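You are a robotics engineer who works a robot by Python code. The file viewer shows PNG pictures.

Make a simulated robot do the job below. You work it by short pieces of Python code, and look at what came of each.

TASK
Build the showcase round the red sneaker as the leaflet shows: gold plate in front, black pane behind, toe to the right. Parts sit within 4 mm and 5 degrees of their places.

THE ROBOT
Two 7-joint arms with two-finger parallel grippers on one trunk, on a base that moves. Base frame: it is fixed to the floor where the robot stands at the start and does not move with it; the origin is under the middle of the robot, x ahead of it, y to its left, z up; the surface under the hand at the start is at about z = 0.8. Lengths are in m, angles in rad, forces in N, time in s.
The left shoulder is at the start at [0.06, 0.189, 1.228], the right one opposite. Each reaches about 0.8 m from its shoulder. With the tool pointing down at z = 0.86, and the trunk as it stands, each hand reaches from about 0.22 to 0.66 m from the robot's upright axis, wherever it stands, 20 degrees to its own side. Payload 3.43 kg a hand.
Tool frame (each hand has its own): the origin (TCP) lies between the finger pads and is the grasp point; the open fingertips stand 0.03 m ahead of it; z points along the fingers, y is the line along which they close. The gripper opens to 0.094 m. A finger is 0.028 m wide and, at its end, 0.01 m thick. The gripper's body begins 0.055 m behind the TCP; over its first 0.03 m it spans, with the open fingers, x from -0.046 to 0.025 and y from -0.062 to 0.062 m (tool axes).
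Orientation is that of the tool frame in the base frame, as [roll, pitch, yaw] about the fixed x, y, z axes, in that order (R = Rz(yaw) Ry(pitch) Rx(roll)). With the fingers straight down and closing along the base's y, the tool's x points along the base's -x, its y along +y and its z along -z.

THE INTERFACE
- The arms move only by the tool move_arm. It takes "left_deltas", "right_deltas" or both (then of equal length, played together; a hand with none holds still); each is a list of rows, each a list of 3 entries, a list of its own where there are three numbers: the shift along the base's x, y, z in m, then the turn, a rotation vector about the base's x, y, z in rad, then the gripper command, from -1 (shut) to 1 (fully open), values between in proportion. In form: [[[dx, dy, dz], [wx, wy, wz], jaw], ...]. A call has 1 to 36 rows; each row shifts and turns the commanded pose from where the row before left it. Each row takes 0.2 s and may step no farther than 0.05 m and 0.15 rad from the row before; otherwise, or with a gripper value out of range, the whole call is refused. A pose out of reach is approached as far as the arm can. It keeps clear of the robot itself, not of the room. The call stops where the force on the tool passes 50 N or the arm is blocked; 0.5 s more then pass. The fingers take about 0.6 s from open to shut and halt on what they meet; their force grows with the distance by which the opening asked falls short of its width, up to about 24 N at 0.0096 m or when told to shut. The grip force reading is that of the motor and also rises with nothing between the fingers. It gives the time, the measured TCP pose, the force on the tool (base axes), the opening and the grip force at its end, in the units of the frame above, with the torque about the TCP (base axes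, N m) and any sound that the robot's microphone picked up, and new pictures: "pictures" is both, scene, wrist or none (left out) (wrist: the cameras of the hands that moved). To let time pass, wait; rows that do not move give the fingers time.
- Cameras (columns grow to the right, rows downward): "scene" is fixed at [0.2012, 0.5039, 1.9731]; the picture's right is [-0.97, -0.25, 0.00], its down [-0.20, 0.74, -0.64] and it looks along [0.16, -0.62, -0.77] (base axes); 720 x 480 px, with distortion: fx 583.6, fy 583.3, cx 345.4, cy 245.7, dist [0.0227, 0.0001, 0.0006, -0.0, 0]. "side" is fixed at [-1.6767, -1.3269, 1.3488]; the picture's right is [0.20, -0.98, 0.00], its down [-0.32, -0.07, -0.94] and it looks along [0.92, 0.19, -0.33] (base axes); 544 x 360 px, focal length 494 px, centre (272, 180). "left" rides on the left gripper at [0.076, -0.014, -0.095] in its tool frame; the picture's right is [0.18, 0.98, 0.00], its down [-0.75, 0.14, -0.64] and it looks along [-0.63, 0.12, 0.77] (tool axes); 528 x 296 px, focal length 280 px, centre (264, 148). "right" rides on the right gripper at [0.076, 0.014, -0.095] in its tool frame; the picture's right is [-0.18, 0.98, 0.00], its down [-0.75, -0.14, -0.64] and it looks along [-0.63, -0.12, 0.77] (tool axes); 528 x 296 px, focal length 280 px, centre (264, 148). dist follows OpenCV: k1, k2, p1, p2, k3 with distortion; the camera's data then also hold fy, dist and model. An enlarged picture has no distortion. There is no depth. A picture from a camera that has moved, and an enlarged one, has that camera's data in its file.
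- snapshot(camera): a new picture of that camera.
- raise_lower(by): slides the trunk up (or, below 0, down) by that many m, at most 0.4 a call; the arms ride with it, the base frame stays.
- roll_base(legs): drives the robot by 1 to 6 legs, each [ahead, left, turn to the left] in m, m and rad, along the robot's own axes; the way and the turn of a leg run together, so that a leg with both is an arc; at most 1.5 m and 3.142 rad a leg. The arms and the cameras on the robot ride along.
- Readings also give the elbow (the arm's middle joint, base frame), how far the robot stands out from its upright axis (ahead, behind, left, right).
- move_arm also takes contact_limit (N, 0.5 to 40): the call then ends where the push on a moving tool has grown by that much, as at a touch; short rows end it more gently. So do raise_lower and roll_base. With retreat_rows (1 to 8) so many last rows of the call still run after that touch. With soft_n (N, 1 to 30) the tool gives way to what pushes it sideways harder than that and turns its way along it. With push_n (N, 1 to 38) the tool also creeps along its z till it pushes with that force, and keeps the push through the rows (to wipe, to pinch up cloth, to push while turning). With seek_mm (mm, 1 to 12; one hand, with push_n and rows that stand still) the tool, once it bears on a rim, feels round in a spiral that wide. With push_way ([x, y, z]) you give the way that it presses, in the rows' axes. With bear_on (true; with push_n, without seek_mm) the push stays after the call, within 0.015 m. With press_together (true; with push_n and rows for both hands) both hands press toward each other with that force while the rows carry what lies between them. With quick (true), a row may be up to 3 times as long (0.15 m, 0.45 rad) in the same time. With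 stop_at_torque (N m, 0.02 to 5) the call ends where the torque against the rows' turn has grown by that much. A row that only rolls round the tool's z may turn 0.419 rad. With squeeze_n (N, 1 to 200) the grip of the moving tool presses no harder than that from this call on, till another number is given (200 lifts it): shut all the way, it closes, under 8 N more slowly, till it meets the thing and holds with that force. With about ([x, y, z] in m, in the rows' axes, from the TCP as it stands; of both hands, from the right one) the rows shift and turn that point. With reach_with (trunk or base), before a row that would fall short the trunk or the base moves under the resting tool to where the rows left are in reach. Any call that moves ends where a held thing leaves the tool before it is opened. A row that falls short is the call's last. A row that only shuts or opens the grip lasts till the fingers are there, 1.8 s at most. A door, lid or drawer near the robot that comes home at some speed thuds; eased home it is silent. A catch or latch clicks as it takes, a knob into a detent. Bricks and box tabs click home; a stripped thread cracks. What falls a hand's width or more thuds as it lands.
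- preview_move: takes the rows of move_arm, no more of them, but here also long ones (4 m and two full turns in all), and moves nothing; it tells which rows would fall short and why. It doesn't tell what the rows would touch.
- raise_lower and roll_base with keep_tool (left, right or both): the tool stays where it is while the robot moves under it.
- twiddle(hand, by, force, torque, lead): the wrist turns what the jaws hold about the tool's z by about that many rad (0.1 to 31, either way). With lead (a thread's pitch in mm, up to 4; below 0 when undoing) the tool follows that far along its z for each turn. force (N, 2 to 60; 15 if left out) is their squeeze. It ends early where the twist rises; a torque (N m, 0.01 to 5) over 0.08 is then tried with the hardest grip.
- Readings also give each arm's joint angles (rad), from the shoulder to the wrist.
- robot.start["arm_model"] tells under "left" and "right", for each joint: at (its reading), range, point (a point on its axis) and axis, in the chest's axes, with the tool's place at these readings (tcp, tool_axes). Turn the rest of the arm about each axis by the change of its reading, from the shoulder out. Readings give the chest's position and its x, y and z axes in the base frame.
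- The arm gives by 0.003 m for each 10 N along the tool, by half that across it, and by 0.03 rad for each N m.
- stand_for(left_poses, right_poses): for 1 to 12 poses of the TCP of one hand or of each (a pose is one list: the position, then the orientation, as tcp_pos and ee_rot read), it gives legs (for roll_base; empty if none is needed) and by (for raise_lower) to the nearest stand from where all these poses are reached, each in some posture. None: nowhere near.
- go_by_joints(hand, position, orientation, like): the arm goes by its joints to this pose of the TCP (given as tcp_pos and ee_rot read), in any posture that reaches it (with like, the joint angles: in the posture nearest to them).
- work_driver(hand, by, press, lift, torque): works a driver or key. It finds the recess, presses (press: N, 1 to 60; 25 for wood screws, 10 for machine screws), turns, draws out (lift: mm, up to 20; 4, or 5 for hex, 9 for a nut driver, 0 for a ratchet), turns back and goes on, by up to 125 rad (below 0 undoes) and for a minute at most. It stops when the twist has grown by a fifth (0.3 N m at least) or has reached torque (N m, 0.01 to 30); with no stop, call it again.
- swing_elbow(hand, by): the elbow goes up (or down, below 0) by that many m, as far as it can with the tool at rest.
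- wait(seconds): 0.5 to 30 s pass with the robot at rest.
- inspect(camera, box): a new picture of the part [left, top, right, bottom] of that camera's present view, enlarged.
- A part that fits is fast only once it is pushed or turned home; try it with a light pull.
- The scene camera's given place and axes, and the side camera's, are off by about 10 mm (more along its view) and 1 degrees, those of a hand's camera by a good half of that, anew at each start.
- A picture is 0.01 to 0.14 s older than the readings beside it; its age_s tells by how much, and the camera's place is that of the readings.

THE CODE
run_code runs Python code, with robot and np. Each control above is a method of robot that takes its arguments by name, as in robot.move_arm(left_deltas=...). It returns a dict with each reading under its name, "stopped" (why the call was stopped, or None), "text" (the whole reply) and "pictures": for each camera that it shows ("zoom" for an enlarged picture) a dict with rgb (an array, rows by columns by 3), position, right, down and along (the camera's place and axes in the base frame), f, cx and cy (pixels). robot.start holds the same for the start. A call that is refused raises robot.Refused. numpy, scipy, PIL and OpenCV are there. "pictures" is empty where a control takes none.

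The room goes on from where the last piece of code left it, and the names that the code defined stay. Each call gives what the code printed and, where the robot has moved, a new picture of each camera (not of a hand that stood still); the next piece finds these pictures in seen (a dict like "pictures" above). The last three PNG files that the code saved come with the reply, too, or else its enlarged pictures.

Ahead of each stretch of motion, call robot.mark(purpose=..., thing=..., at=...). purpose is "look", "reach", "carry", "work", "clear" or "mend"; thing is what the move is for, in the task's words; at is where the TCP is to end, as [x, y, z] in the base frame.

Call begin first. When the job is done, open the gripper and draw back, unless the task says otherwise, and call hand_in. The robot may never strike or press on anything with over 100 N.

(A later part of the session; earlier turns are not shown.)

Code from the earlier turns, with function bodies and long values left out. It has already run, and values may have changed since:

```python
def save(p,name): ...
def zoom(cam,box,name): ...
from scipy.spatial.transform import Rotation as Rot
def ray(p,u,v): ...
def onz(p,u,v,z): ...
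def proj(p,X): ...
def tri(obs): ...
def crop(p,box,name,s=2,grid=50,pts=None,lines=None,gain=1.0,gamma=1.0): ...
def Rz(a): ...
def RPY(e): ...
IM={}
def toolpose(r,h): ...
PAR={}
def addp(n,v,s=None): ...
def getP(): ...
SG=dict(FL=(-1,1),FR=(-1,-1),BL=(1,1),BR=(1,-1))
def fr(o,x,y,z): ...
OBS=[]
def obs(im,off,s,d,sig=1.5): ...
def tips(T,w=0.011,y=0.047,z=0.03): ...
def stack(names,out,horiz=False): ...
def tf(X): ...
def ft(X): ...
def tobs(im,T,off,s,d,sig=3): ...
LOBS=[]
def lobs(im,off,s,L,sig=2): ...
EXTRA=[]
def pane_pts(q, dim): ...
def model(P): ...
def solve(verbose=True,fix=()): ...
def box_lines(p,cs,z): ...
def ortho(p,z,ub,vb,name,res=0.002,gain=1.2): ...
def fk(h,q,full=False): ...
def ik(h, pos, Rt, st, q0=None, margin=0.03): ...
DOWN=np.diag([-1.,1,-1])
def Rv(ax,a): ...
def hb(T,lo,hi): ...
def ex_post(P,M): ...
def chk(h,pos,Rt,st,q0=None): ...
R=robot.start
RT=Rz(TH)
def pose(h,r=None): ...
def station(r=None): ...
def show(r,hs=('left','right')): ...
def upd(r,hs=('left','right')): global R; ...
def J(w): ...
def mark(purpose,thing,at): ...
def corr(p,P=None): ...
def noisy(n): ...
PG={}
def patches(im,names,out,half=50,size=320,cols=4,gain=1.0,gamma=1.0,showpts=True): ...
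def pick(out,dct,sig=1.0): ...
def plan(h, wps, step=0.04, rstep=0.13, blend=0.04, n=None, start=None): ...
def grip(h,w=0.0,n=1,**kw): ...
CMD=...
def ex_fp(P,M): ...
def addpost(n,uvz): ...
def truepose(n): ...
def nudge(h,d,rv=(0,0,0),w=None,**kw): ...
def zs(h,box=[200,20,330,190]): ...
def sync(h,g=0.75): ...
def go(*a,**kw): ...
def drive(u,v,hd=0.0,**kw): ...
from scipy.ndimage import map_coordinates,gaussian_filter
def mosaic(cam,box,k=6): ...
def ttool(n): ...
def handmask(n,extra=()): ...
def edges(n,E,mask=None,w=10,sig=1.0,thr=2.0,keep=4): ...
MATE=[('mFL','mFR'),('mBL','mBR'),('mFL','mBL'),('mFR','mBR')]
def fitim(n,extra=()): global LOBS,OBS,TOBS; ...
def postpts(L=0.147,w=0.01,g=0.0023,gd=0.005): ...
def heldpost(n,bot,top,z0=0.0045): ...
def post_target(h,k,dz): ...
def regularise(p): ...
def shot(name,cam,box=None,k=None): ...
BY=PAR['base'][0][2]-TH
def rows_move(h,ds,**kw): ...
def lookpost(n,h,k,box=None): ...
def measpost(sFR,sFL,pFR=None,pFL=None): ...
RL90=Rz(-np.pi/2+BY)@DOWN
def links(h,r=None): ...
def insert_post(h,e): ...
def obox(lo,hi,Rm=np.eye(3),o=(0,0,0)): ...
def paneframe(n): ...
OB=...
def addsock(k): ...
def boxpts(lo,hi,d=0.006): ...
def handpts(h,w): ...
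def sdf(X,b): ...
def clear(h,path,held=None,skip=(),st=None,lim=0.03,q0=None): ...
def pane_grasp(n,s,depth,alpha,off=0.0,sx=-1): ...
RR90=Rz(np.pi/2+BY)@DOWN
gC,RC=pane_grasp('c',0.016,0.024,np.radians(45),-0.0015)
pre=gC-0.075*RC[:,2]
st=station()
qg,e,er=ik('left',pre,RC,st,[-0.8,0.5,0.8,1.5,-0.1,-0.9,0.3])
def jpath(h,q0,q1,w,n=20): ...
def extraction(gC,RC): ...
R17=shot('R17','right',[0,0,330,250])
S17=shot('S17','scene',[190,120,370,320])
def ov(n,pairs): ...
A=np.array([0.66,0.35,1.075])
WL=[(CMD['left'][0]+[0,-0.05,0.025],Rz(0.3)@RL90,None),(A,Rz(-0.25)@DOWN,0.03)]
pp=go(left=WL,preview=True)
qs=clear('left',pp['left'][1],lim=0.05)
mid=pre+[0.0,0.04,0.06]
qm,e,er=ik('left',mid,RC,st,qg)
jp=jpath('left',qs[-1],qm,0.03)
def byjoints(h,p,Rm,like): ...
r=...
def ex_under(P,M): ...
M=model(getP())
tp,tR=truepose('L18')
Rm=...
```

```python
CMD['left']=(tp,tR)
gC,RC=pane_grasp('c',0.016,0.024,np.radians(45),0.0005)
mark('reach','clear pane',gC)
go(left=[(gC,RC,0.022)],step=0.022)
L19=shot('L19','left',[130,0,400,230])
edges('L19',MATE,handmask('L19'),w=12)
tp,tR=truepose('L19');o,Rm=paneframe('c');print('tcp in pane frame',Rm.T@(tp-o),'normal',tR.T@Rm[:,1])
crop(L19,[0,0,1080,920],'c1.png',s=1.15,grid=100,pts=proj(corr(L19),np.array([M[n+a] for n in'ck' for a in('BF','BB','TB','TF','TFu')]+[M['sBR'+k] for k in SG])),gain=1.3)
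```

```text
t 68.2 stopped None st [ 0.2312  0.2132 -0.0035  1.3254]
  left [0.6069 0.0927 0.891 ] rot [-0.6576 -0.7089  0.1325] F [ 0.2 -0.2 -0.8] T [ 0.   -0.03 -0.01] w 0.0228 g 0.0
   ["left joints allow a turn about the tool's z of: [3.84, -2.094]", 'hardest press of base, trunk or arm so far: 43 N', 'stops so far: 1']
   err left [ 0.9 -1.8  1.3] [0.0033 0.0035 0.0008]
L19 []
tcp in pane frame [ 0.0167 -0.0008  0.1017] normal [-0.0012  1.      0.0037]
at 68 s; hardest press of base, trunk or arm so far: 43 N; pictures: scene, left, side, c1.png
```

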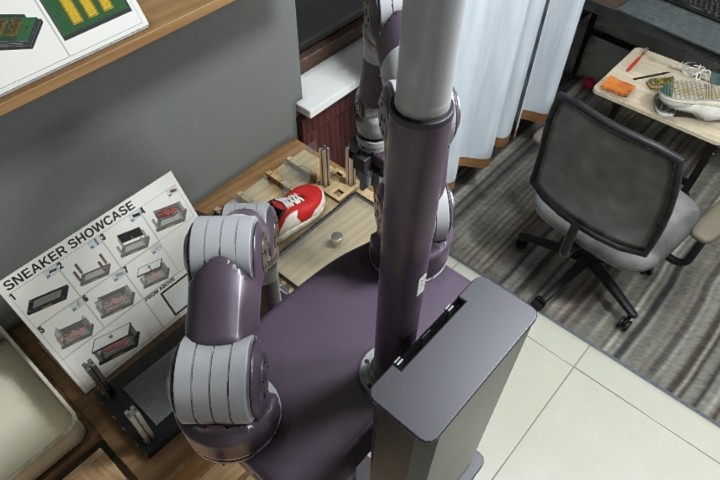

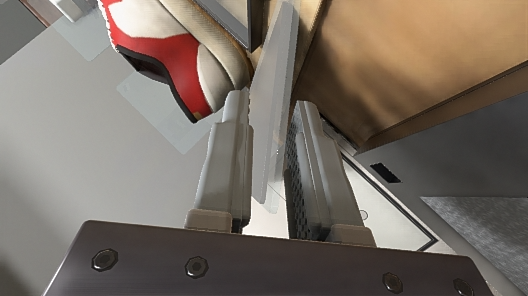

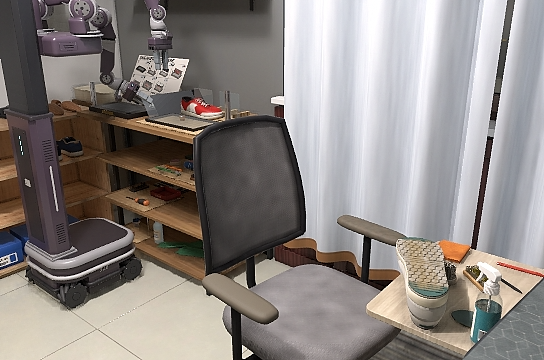

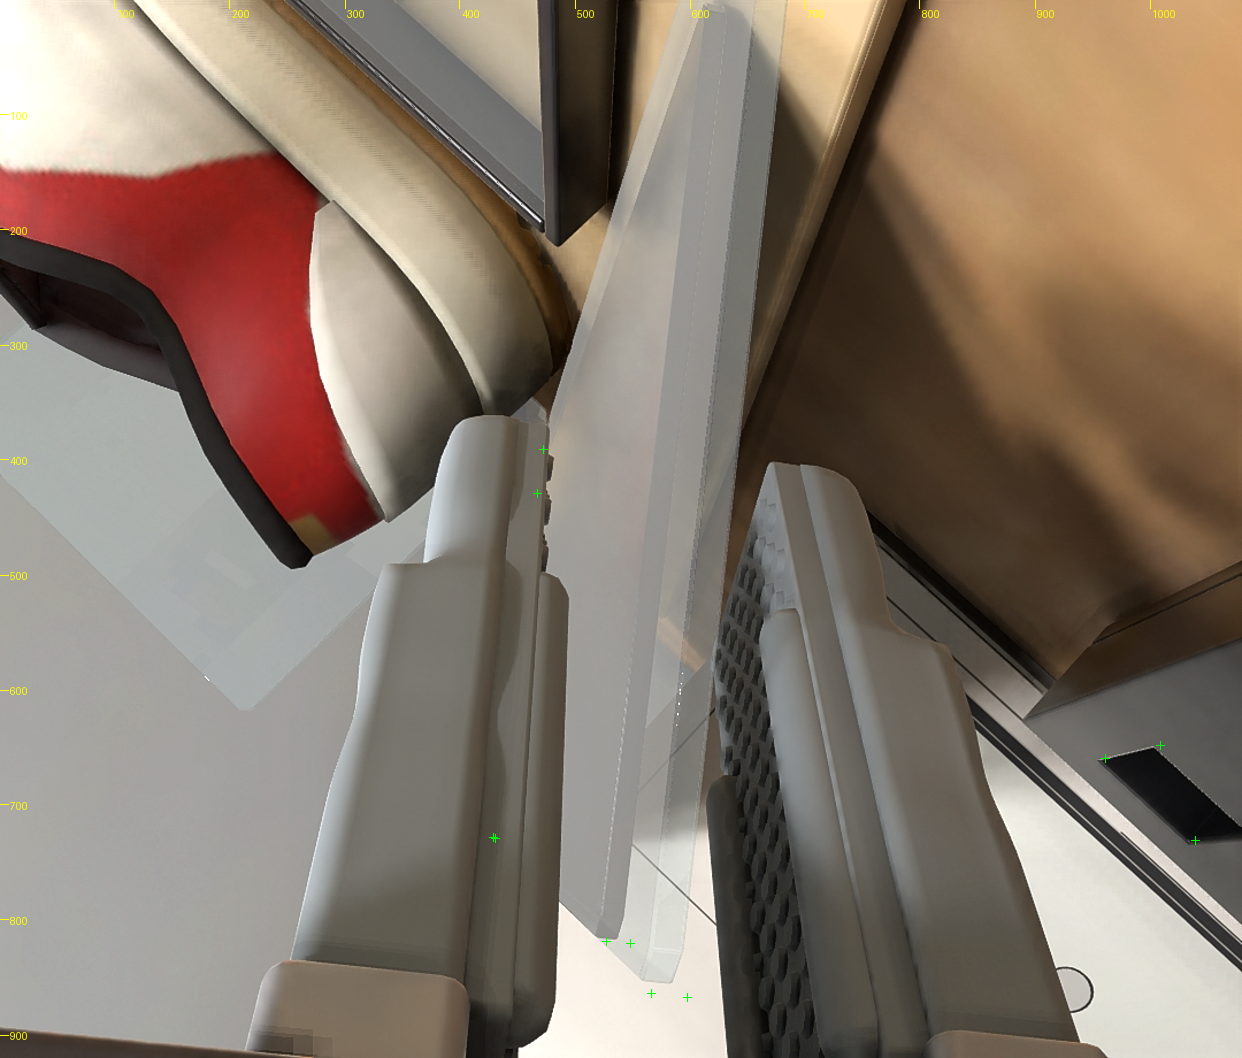

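```python
grip('left')
CMD['left']=truepose('L19')
gC2=CMD['left'][0]+0.0016*CMD['left'][1][:,1]*1.0   # as if centred on the pane
WX,heldC,relC=extraction(gC2,CMD['left'][1])
if R['left_width']<0.0056:
    mark('carry','clear pane',WX[1][0])
    go(left=WX[:2],step=0.011,rstep=0.055,blend=0.008,hold=2)
    print([l for l in R['text'].split('\n') if 'mean' in l])
```

```text
t 68.8 stopped None st [ 0.2311  0.2134 -0.0035  1.3254]
  left [0.6068 0.0927 0.8913] rot [-0.6586 -0.709   0.1322] F [-1.4 -0.5  0.2] T [0.03 0.01 0.01] w 0.0074 g 24.0
   ["left joints allow a turn about the tool's z of: [3.84, -2.094]", 'hardest press of base, trunk or arm so far: 43 N', 'stops so far: 1']
at 69 s; hardest press of base, trunk or arm so far: 43 N; pictures: scene, left, side
```

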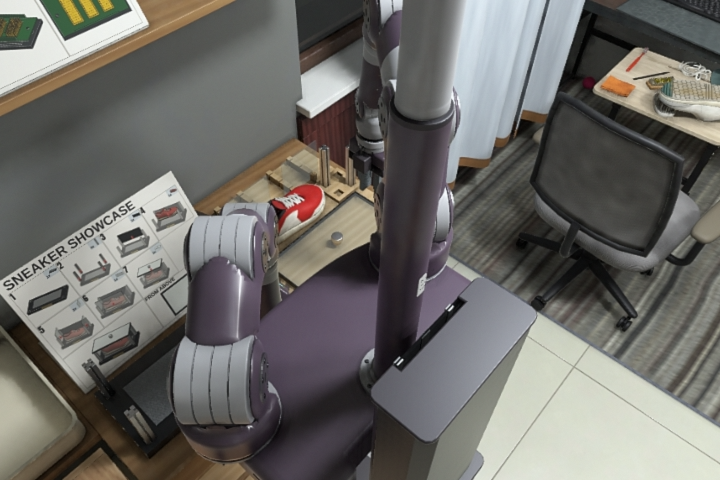

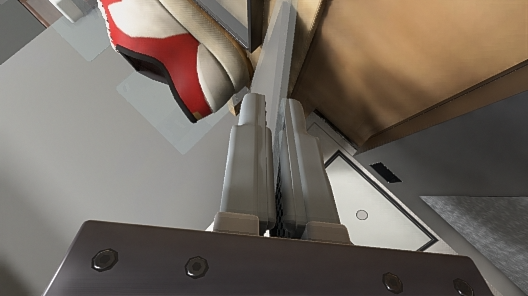

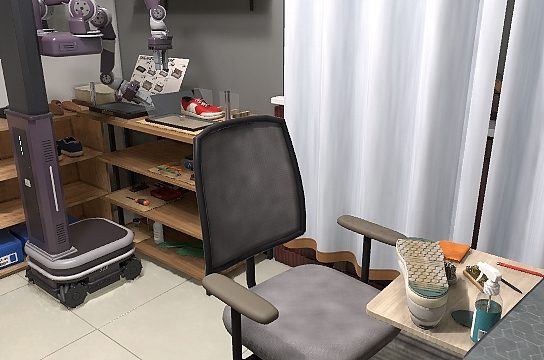

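```python
L20=shot('L20','left',[200,0,332,240],6)
crop(L20,[150,350,700,1440],'c1.png',s=1.1,grid=100,gain=1.4)
D20=shot('D20','side',[110,70,200,130]);crop(D20,[60,60,400,300],'c2.png',s=3.5,grid=50,gain=1.3)
```

```text
at 69 s; hardest press of base, trunk or arm so far: 43 N; pictures: c1.png, c2.png
```

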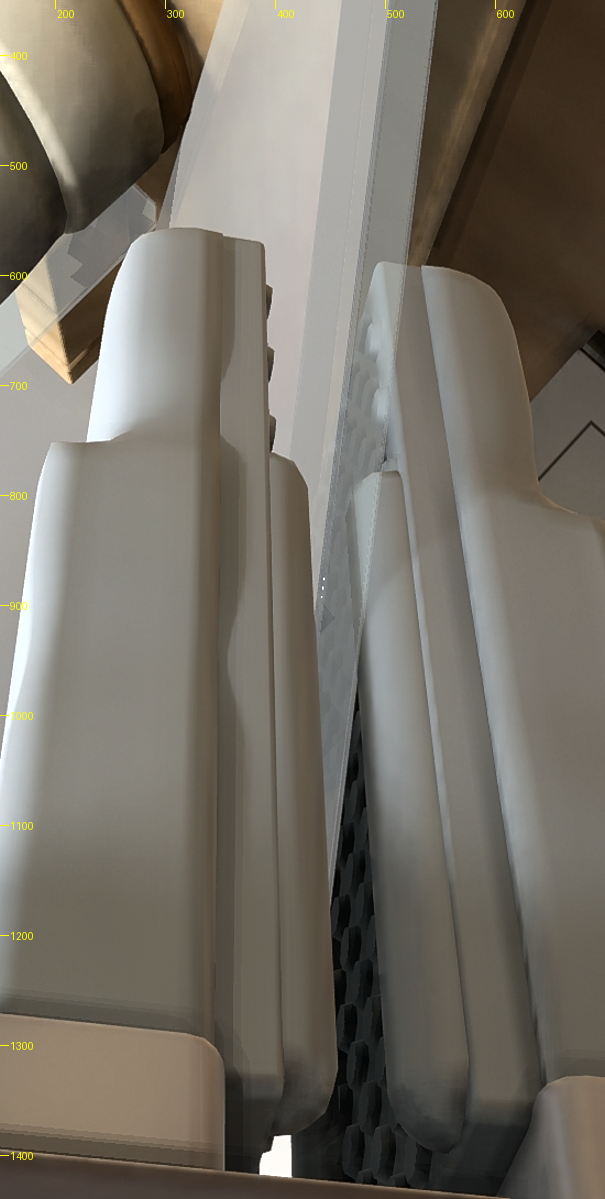

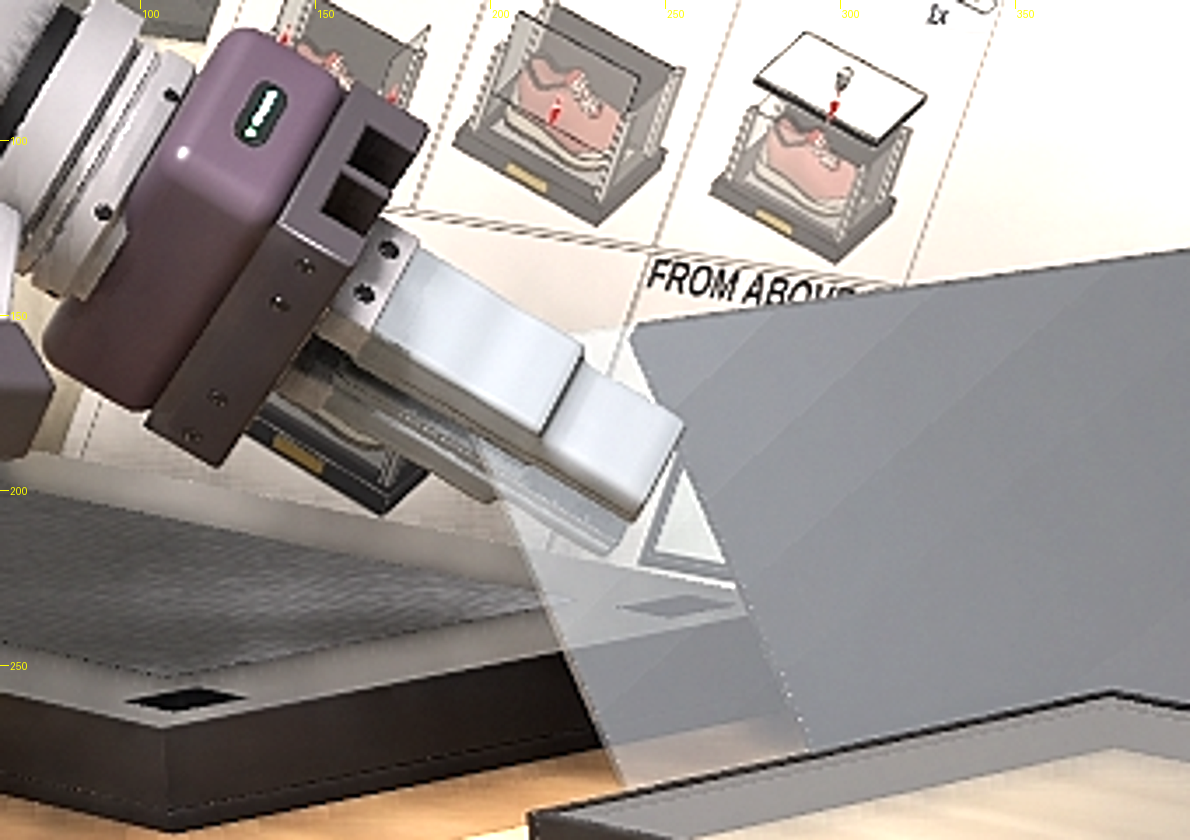

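```python
mark('carry','clear pane',WX[1][0])
go(left=WX[:2],step=0.011,rstep=0.055,blend=0.008,hold=2)
print([l for l in R['text'].split('\n') if 'mean' in l])
D21=shot('D21','side',[110,60,230,135]);
def heldlines(h,rel,cam,dim=(0.3,0.125)):
    p,Rm=pose(h);c=np.array([[0,0,0],[dim[0],0,0],[dim[0],0,dim[1]],[0,0,dim[1]]]);X=ft(p+((c-rel[0])@rel[1])@Rm.T);return proj(corr(cam),X)
crop(D21,[0,0,720,450],'c2.png',s=1.7,grid=50,pts=list(heldlines('left',relC,D21))+list(proj(corr(D21),np.array([M['k'+a] for a in('BF','BB','TB','TF')]))))
```

```text
t 71.2 stopped None st [ 0.2312  0.2132 -0.0035  1.3254]
  left [0.5895 0.0877 0.9629] rot [-0.2957 -0.7557 -0.024 ] F [-0.8 -0.3 -1.8] T [0.01 0.15 0.02] w 0.0074 g 23.9
   ["left joints allow a turn about the tool's z of: [3.316, -2.967]", 'hardest press of base, trunk or arm so far: 43 N', 'stops so far: 1']
   err left [-0.9  0.5  0.4] [ 0.0019  0.0029 -0.0036]
['left_mean force: [0.5, -0.19, -1.35]', 'right_mean force: [0.26, 0.14, -0.04]']
at 71 s; hardest press of base, trunk or arm so far: 43 N; pictures: scene, left, side, c2.png
```

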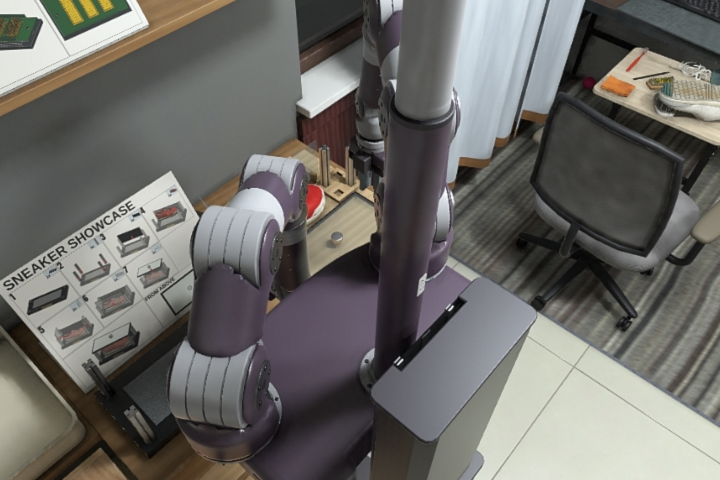

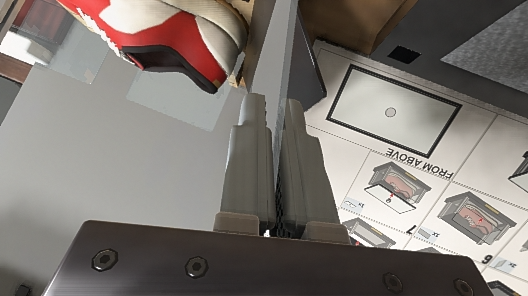

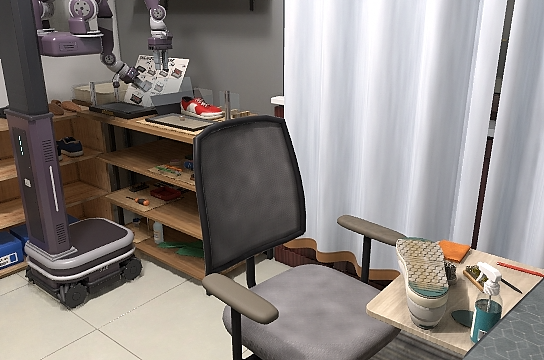

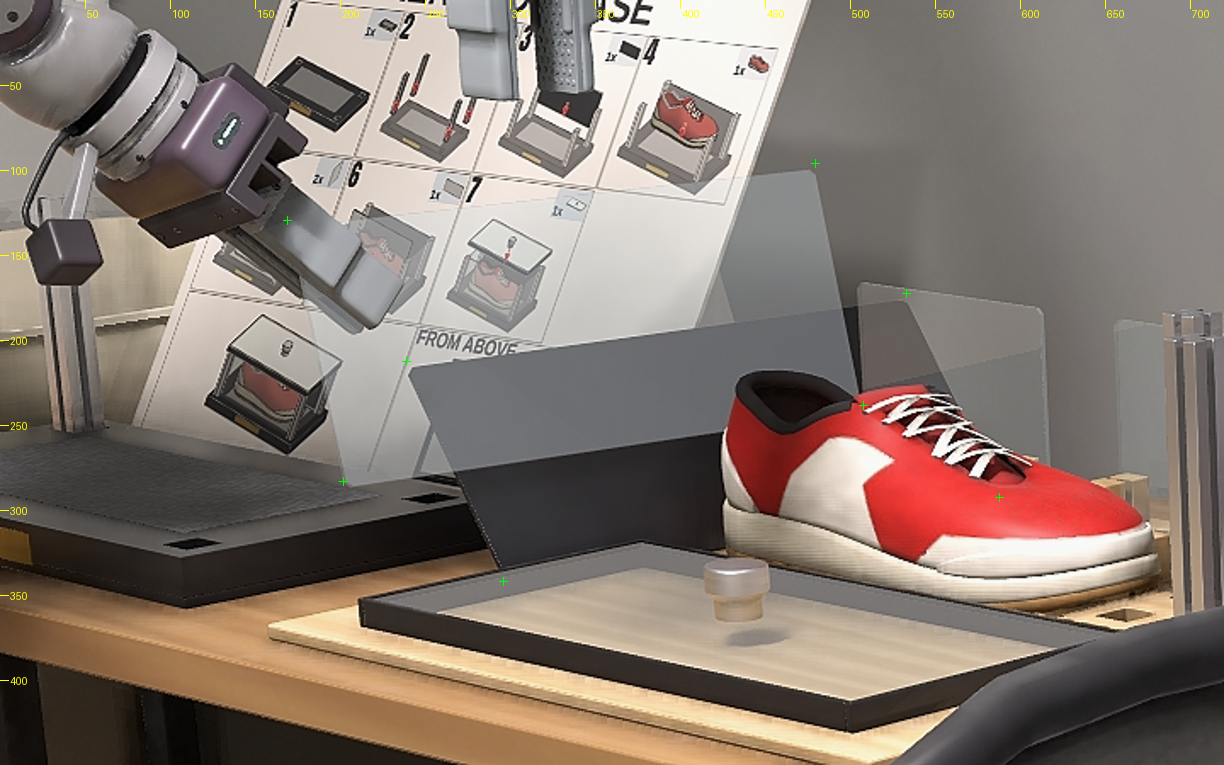

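```python
def hp(o2,R2,rel): return (np.array(o2)+R2@rel[0],R2@rel[1],None)
RH=Rz(-np.pi/2+BY);oH=np.array([0.575,0.30,0.925])
WL=[WX[2],hp([0.56,0.2,0.935],Rz(-0.75),relC),hp(oH,RH,relC)]
midC=oH+RH@[0.15,0,0.125]
WR=[([0.53,-0.12,1.13],None,None),([0.55,0.0,1.14],None,None),(midC+[0,-0.01,0.06],RR90,0.03)]
pp=go(left=WL,right=WR,preview=True,step=0.03,rstep=0.1)
clear('left',[(a,b,0.007) for a,b,c in pp['left'][1]],heldC,skip=['C']);clear('right',pp['right'][1],skip=['C'])
def between(pl,pr,heldL=None,heldR=None):
    from scipy.spatial import cKDTree
    out=[]
    for a,b in zip(pl,pr):
        A=handpts('left',max(a[2],0.007));B=handpts('right',max(b[2],0.007))
        if heldL is not None: A=np.concatenate([A,heldL])
        if heldR is not None: B=np.concatenate([B,heldR])
        out.append(int(1000*cKDTree(a[0]+A@a[1].T).query(b[0]+B@b[1].T)[0].min()))
    print('gap between hands',out)
between(pp['left'][1],pp['right'][1],heldC)
```

```text
19 every row is in reach
left ik err 0.0 mm q end [ 0.09  0.89  0.36  2.02 -1.55 -0.78 -0.17] {'held/K': (17, 0), 'held/leaflet': (17, 2), 'held/E1': (27, 5.5)}
right ik err 0.0 mm q end [-0.39  0.18  0.73  1.85  0.    0.38 -1.18] {}
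gap between hands [201, 179, 157, 155, 158, 162, 163, 163, 151, 135, 117, 99, 81, 64, 49, 38, 33, 31, 32]
at 71 s; hardest press of base, trunk or arm so far: 43 N; pictures: scene, side
```

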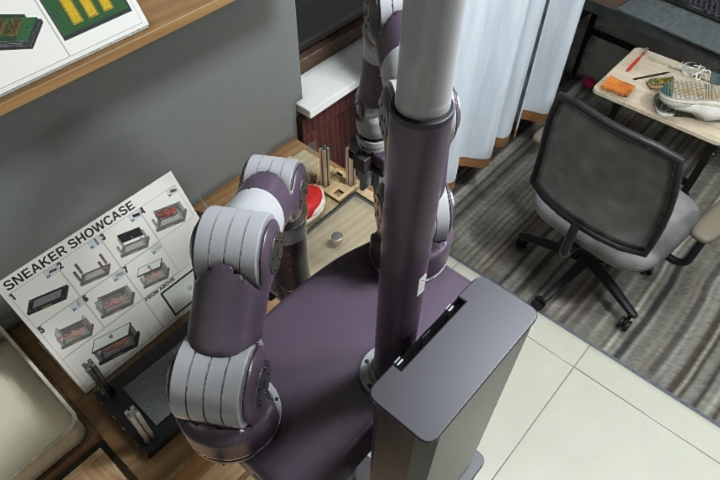

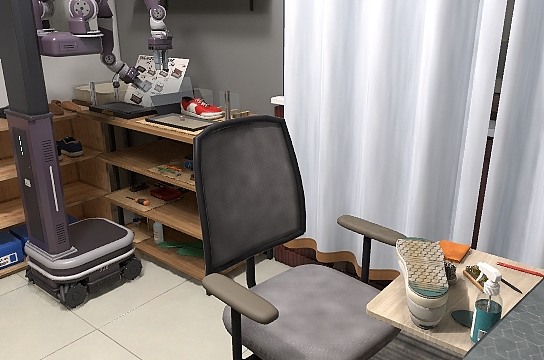

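```python
mark('carry','clear pane',WL[-1][0])
go(left=WL,right=WR,step=0.03,rstep=0.1)
R22=shot('R22','right',[130,0,400,230]);D22=shot('D22','side',[70,20,190,125])
crop(R22,[0,0,1080,920],'c1.png',s=1.1,grid=100,pts=heldlines('left',relC,R22),gain=1.2)
crop(D22,[0,0,720,630],'c2.png',s=1.6,grid=50,pts=heldlines('left',relC,D22))
```

```text
t 76.1 stopped None st [ 0.2313  0.2143 -0.0035  1.3257]
  left [0.5767 0.2826 1.0267] rot [-0.6125 -0.6151 -1.4928] F [ 0.3 -0.2 -1.4] T [ 0.18 -0.03  0.02] w 0.0074 g 24.2
  right [0.5741 0.1421 1.1091] rot [ 0.0003 -0.0013  1.5622] F [-0.3 -0.6 -0.3] T [-0.    0.01  0.03] w 0.0294 g 0.0
   ["left joints allow a turn about the tool's z of: [3.316, -3.142]", "right joints allow a turn about the tool's z of: [4.189, -1.745]", 'hardest press of base, trunk or arm so far: 43 N', 'stops so far: 1']
   err left [ 1.1 -0.7  0. ] [-0.0016 -0.0036 -0.0026]
   err right [ 0.5  2.1 -0.9] [ 0.001  -0.0006  0.0011]
at 76 s; hardest press of base, trunk or arm so far: 43 N; pictures: scene, right, left, side, c1.png, c2.png
```

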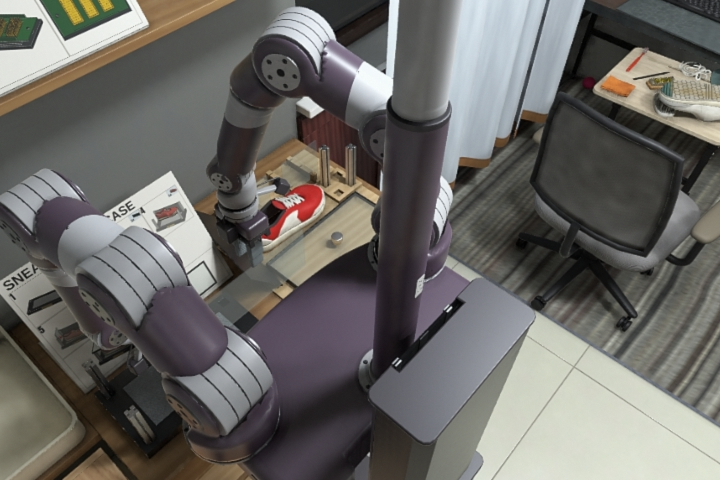

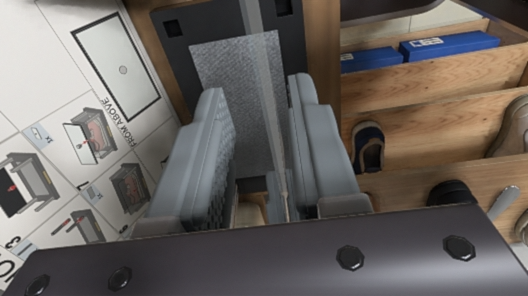

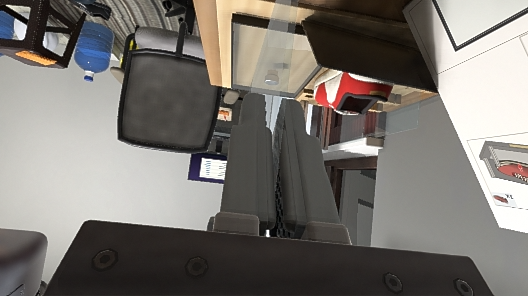

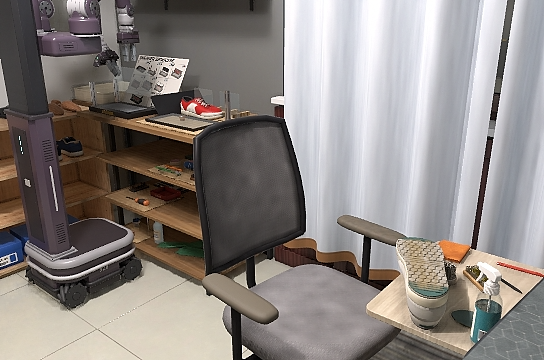

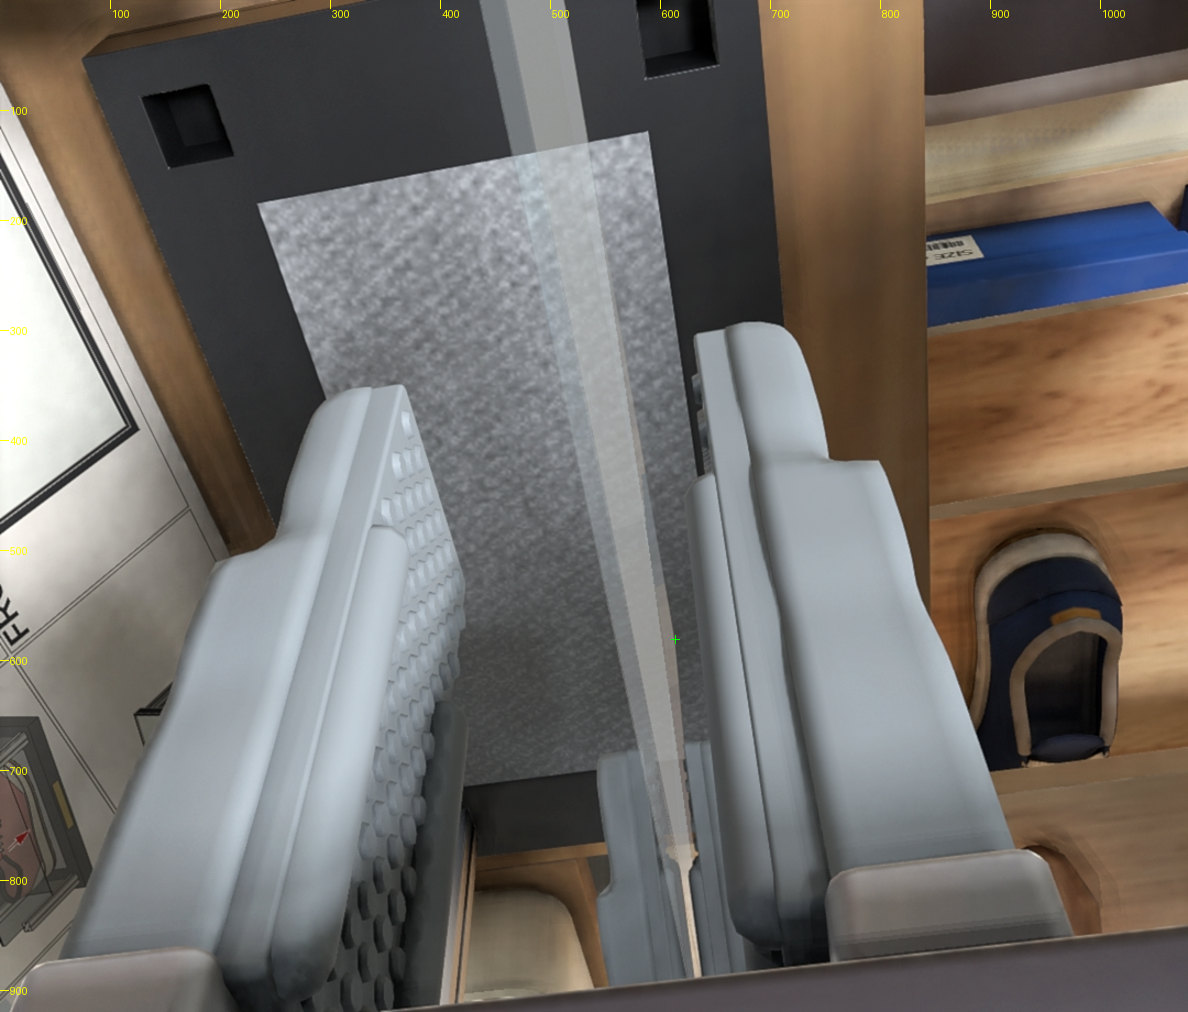

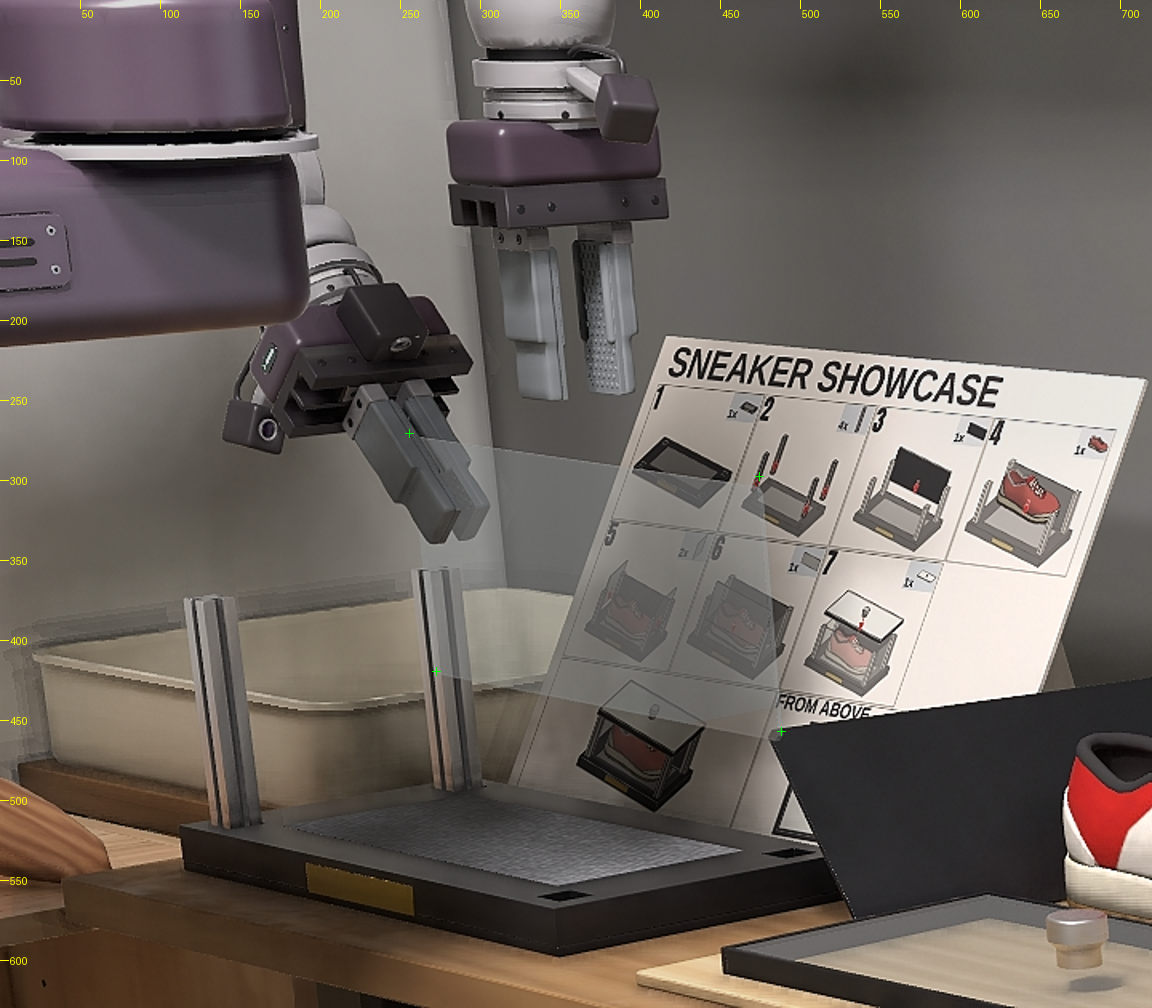

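```python
FPN={}
def fpn_frame(q): return q[:3],Rot.from_rotvec(q[3:]).as_matrix()
def ex_fpn(P,M):
    for n,(L,R0_) in FPN.items():
        o,Rm=fpn_frame(P['fpn_'+n]);Rm=Rm@R0_
        for a,z in(('T',0),('B',-0.125)):
            for b,s in(('0',-L/2),('1',L/2)):
                for c,y in(('',0),('p',0.0015),('m',-0.0015)): M[n+a+b+c]=RT@(o+Rm@np.array([s,y,z]))
EXTRA.append(ex_fpn)
def addpane(n,topmid,R0_,L=0.3,sp=0.004,sr=0.02): FPN[n]=(L,R0_);addp('fpn_'+n,list(topmid)+[0,0,0],[sp]*3+[sr]*3)
def panepose(n): o,Rm=fpn_frame(PAR['fpn_'+n][0]);return o,Rm@FPN[n][1]
addpane('H',midC,RH)
S22=shot('S22','scene',[170,235,310,345])
edges('R22',MATE,handmask('R22'),w=10)
obs('R22',(0,0),1.1,dict(sBRBR=(141,96),sBRFR=(209,84),sBRFL=(235,155),sBRBL=(168,168),sFRFL=(719,65),sFRBL=(645,78),bBR=(83,58)),1.5)
lobs('R22',(0,0),1.1,[('HT0p','HT1p',479,2),('HT0p','HT1p',641,742),('HT0m','HT1m',514,2),('HT0m','HT1m',612,487),('HB0m','HB1m',568,2),('HB0m','HB1m',668,600)],1.5)
patches('S22',['HT1','HB1','HB0','HT0'],'c1.png',half=50,gain=1.5,gamma=0.8)
patches('D22',['HT1','HB1','HB0','mFR'],'c2.png',half=25,gain=1.5,gamma=0.8)
crop(R22,[400,0,700,300],'c3.png',s=3,grid=20,lines=ov('R22',[('HT0p','HT1p')])[:0])
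```

```text
R22 [('mFL-mFR', 15, -2.4), ('mBL-mBR', 16, -2.1), ('mFL-mBL', 46, -1.6), ('mFR-mBR', 80, -3.1)]
at 76 s; hardest press of base, trunk or arm so far: 43 N; pictures: c1.png, c2.png, c3.png
```

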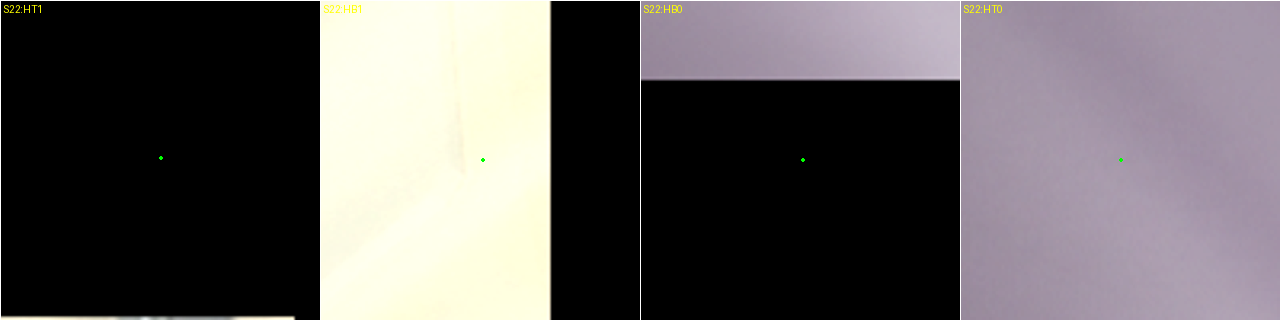

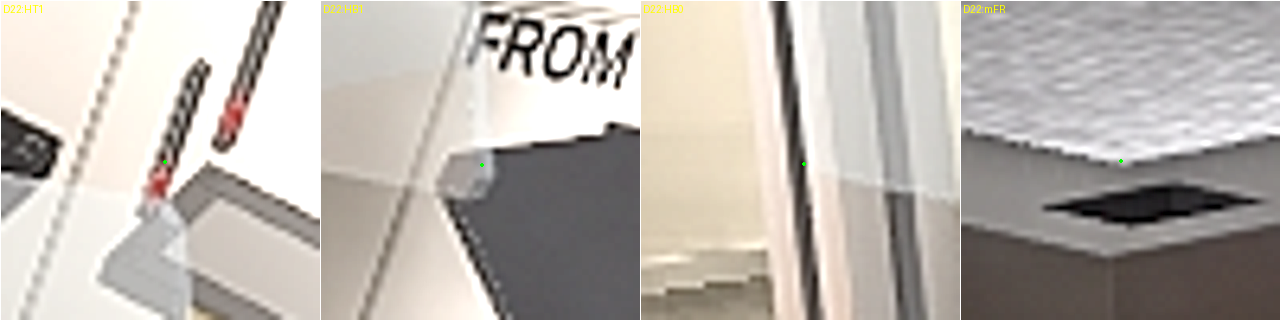

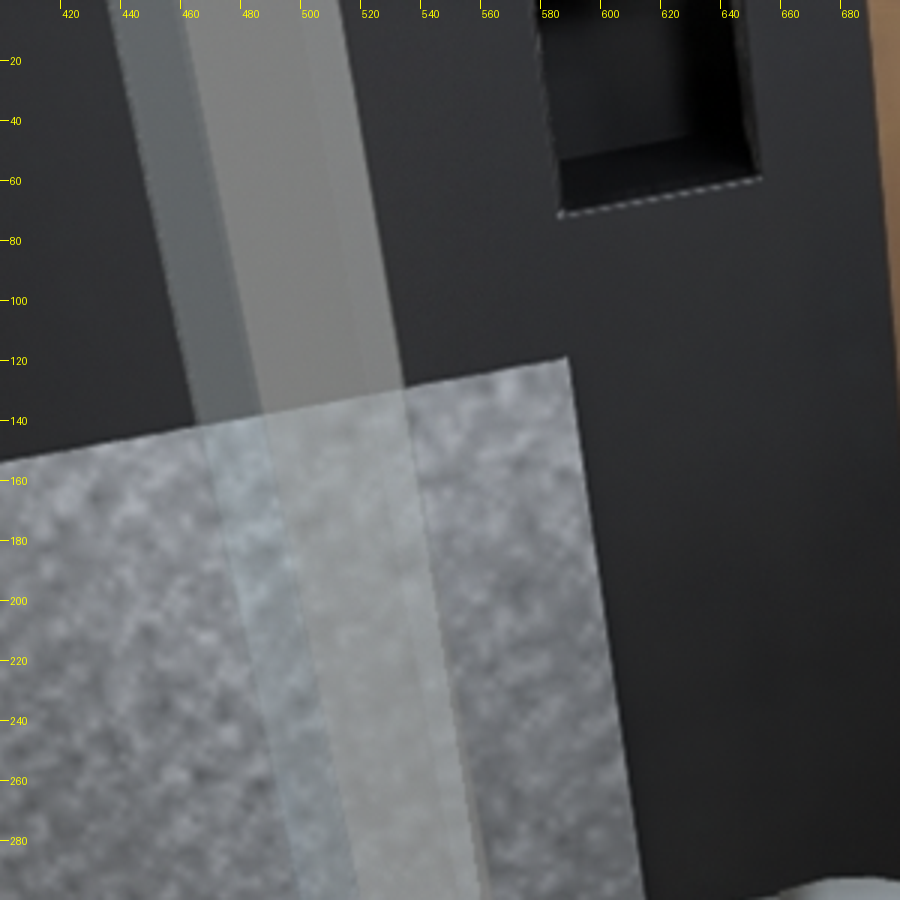

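```python
pick('c2.png',dict(HT1=(182,203),HB1=(498,198),mFR=(1121,164)),1.0)
l,t=PG['c2.png'][1][2];LOBS.append(('D22','HB0','HB1',l+(900-640)/6.4,t+190/6.4,1.0))
LOBS[:]=[o for o in LOBS if not(o[0]=='R22' and o[1][0]=='H')]
lobs('R22',(400,0),3,[('HT0p','HT1p',108,2),('HT0p','HT1p',301,897),('HT0m','HT1m',184,2),('HT0m','HT1m',359,897),('HB0m','HB1m',338,2),('HB0m','HB1m',490,897)],1.0)
lobs('R22',(0,0),1.1,[('HT0p','HT1p',641,742)],2)
S22=shot('S22','scene',[200,220,320,330])
def autoc(p,box,name,s,pts=None,sig=25):
    l,t,r,b=box;a=np.asarray(p['rgb']).astype(float)[t:b,l:r];hp_=gaussian_filter(a,(0.8,0.8,0))-gaussian_filter(a,(sig,sig,0));q=dict(p);im=np.asarray(p['rgb']).copy();im[t:b,l:r]=np.clip(128+hp_*5+0.3*(a-128),0,255);q['rgb']=im;crop(q,box,name,s=s,grid=50,pts=pts)
M=model(getP())
autoc(S22,[0,0,720,660],'c1.png',1.6,proj(corr(S22),np.array([M['H'+k] for k in('T1','B1','T0','B0')])))
```

```text
at 76 s; hardest press of base, trunk or arm so far: 43 N; pictures: c1.png
```

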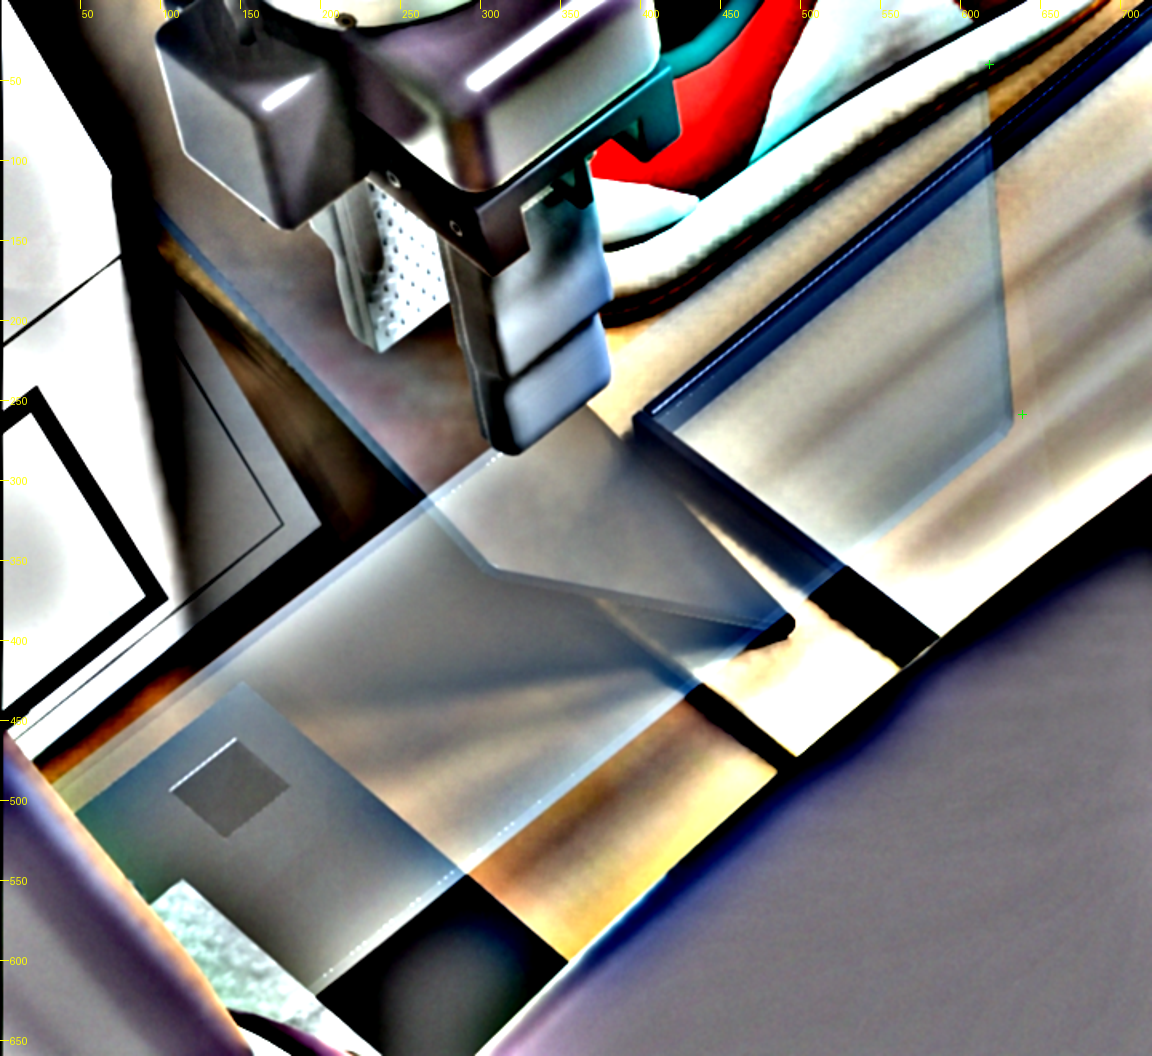

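```python
lobs('S22',(0,0),1.6,[('HT1m','HB1m',989,112),('HT1m','HB1m',1013,408),('HB0m','HB1m',846,566),('HB0m','HB1m',318,997),('HT0p','HT1p',62,781),('HT0p','HT1p',497,450)],1.5)
PAR['fpn_H'][2][3:]=[0.02,0.006,0.02]
solve(['fpn_H','n_R22'],fix=[k for k in PAR if k not in('fpn_H','n_R22')])
oH2,RH2=panepose('H');print(oH2,midC)
def topgrasp(o,Rp,depth,sx=1,s=0.0):
    x=sx*Rp[:,0];z=-Rp[:,2];return o+s*Rp[:,0]-depth*Rp[:,2],np.stack([x,np.cross(z,x),z],1)
gR,RgR=topgrasp(oH2,RH2,0.022);CMD['right']=truepose('R22');print(gR,Rot.from_matrix(RgR@RR90.T).as_rotvec(),CMD['right'][0])
mark('reach','clear pane',gR)
go(right=[(gR+[0,0,0.055],RgR,0.026),(gR,RgR,0.022)],step=0.025,blend=0.015)
R23=shot('R23','right',[200,0,332,230],6);M=model(getP())
crop(R23,[100,0,700,1380],'c1.png',s=0.8,grid=100,lines=[tuple(proj(corr(R23),np.array([M['H'+a+'0'+c],M['H'+a+'0'+c]+0.68*(M['H'+a+'1'+c]-M['H'+a+'0'+c])]))) for a,c in(('T','p'),('T','m'),('B','m'))])
```

```text
n_R22 [-0.0008 -0.0005  0.     -0.0003  0.0009  0.001 ] +- [0.0003 0.0003 0.0003 0.0008 0.0009 0.0009]
fpn_H [ 0.5749  0.1507  1.0463  0.0088 -0.0087  0.0009] +- [0.0003 0.0005 0.0004 0.0032 0.0019 0.0021]
rms 1.125131631870801 [('MS', 'lFL', [-3.0, 5.9]), ('MR_t', 'tip', [-1.6, -11.3]), ('L18', 'cBF-cBB', [-4.8]), ('L4', 'pFRFR', [-6.1, -3.1])]
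[0.5749 0.1507 1.0463] [0.5736 0.15   1.05  ]
[0.5751 0.1509 1.0243] [ 0.0088 -0.0087  0.0009] [0.5735 0.1421 1.1095]
t 77.5 stopped None st [ 0.2317  0.2146 -0.0035  1.3257]
  right [0.5747 0.1518 1.0241] rot [ 0.0034 -0.0138  1.5622] F [-0.6  0.  -0.4] T [ 0.   -0.02  0.02] w 0.0226 g 0.1
   ["right joints allow a turn about the tool's z of: [4.189, -1.745]", 'hardest press of base, trunk or arm so far: 43 N', 'stops so far: 1']
   err right [-0.4  0.9 -0.2] [0.0021 0.002  0.0001]
at 78 s; hardest press of base, trunk or arm so far: 43 N; pictures: scene, right, side, c1.png
```

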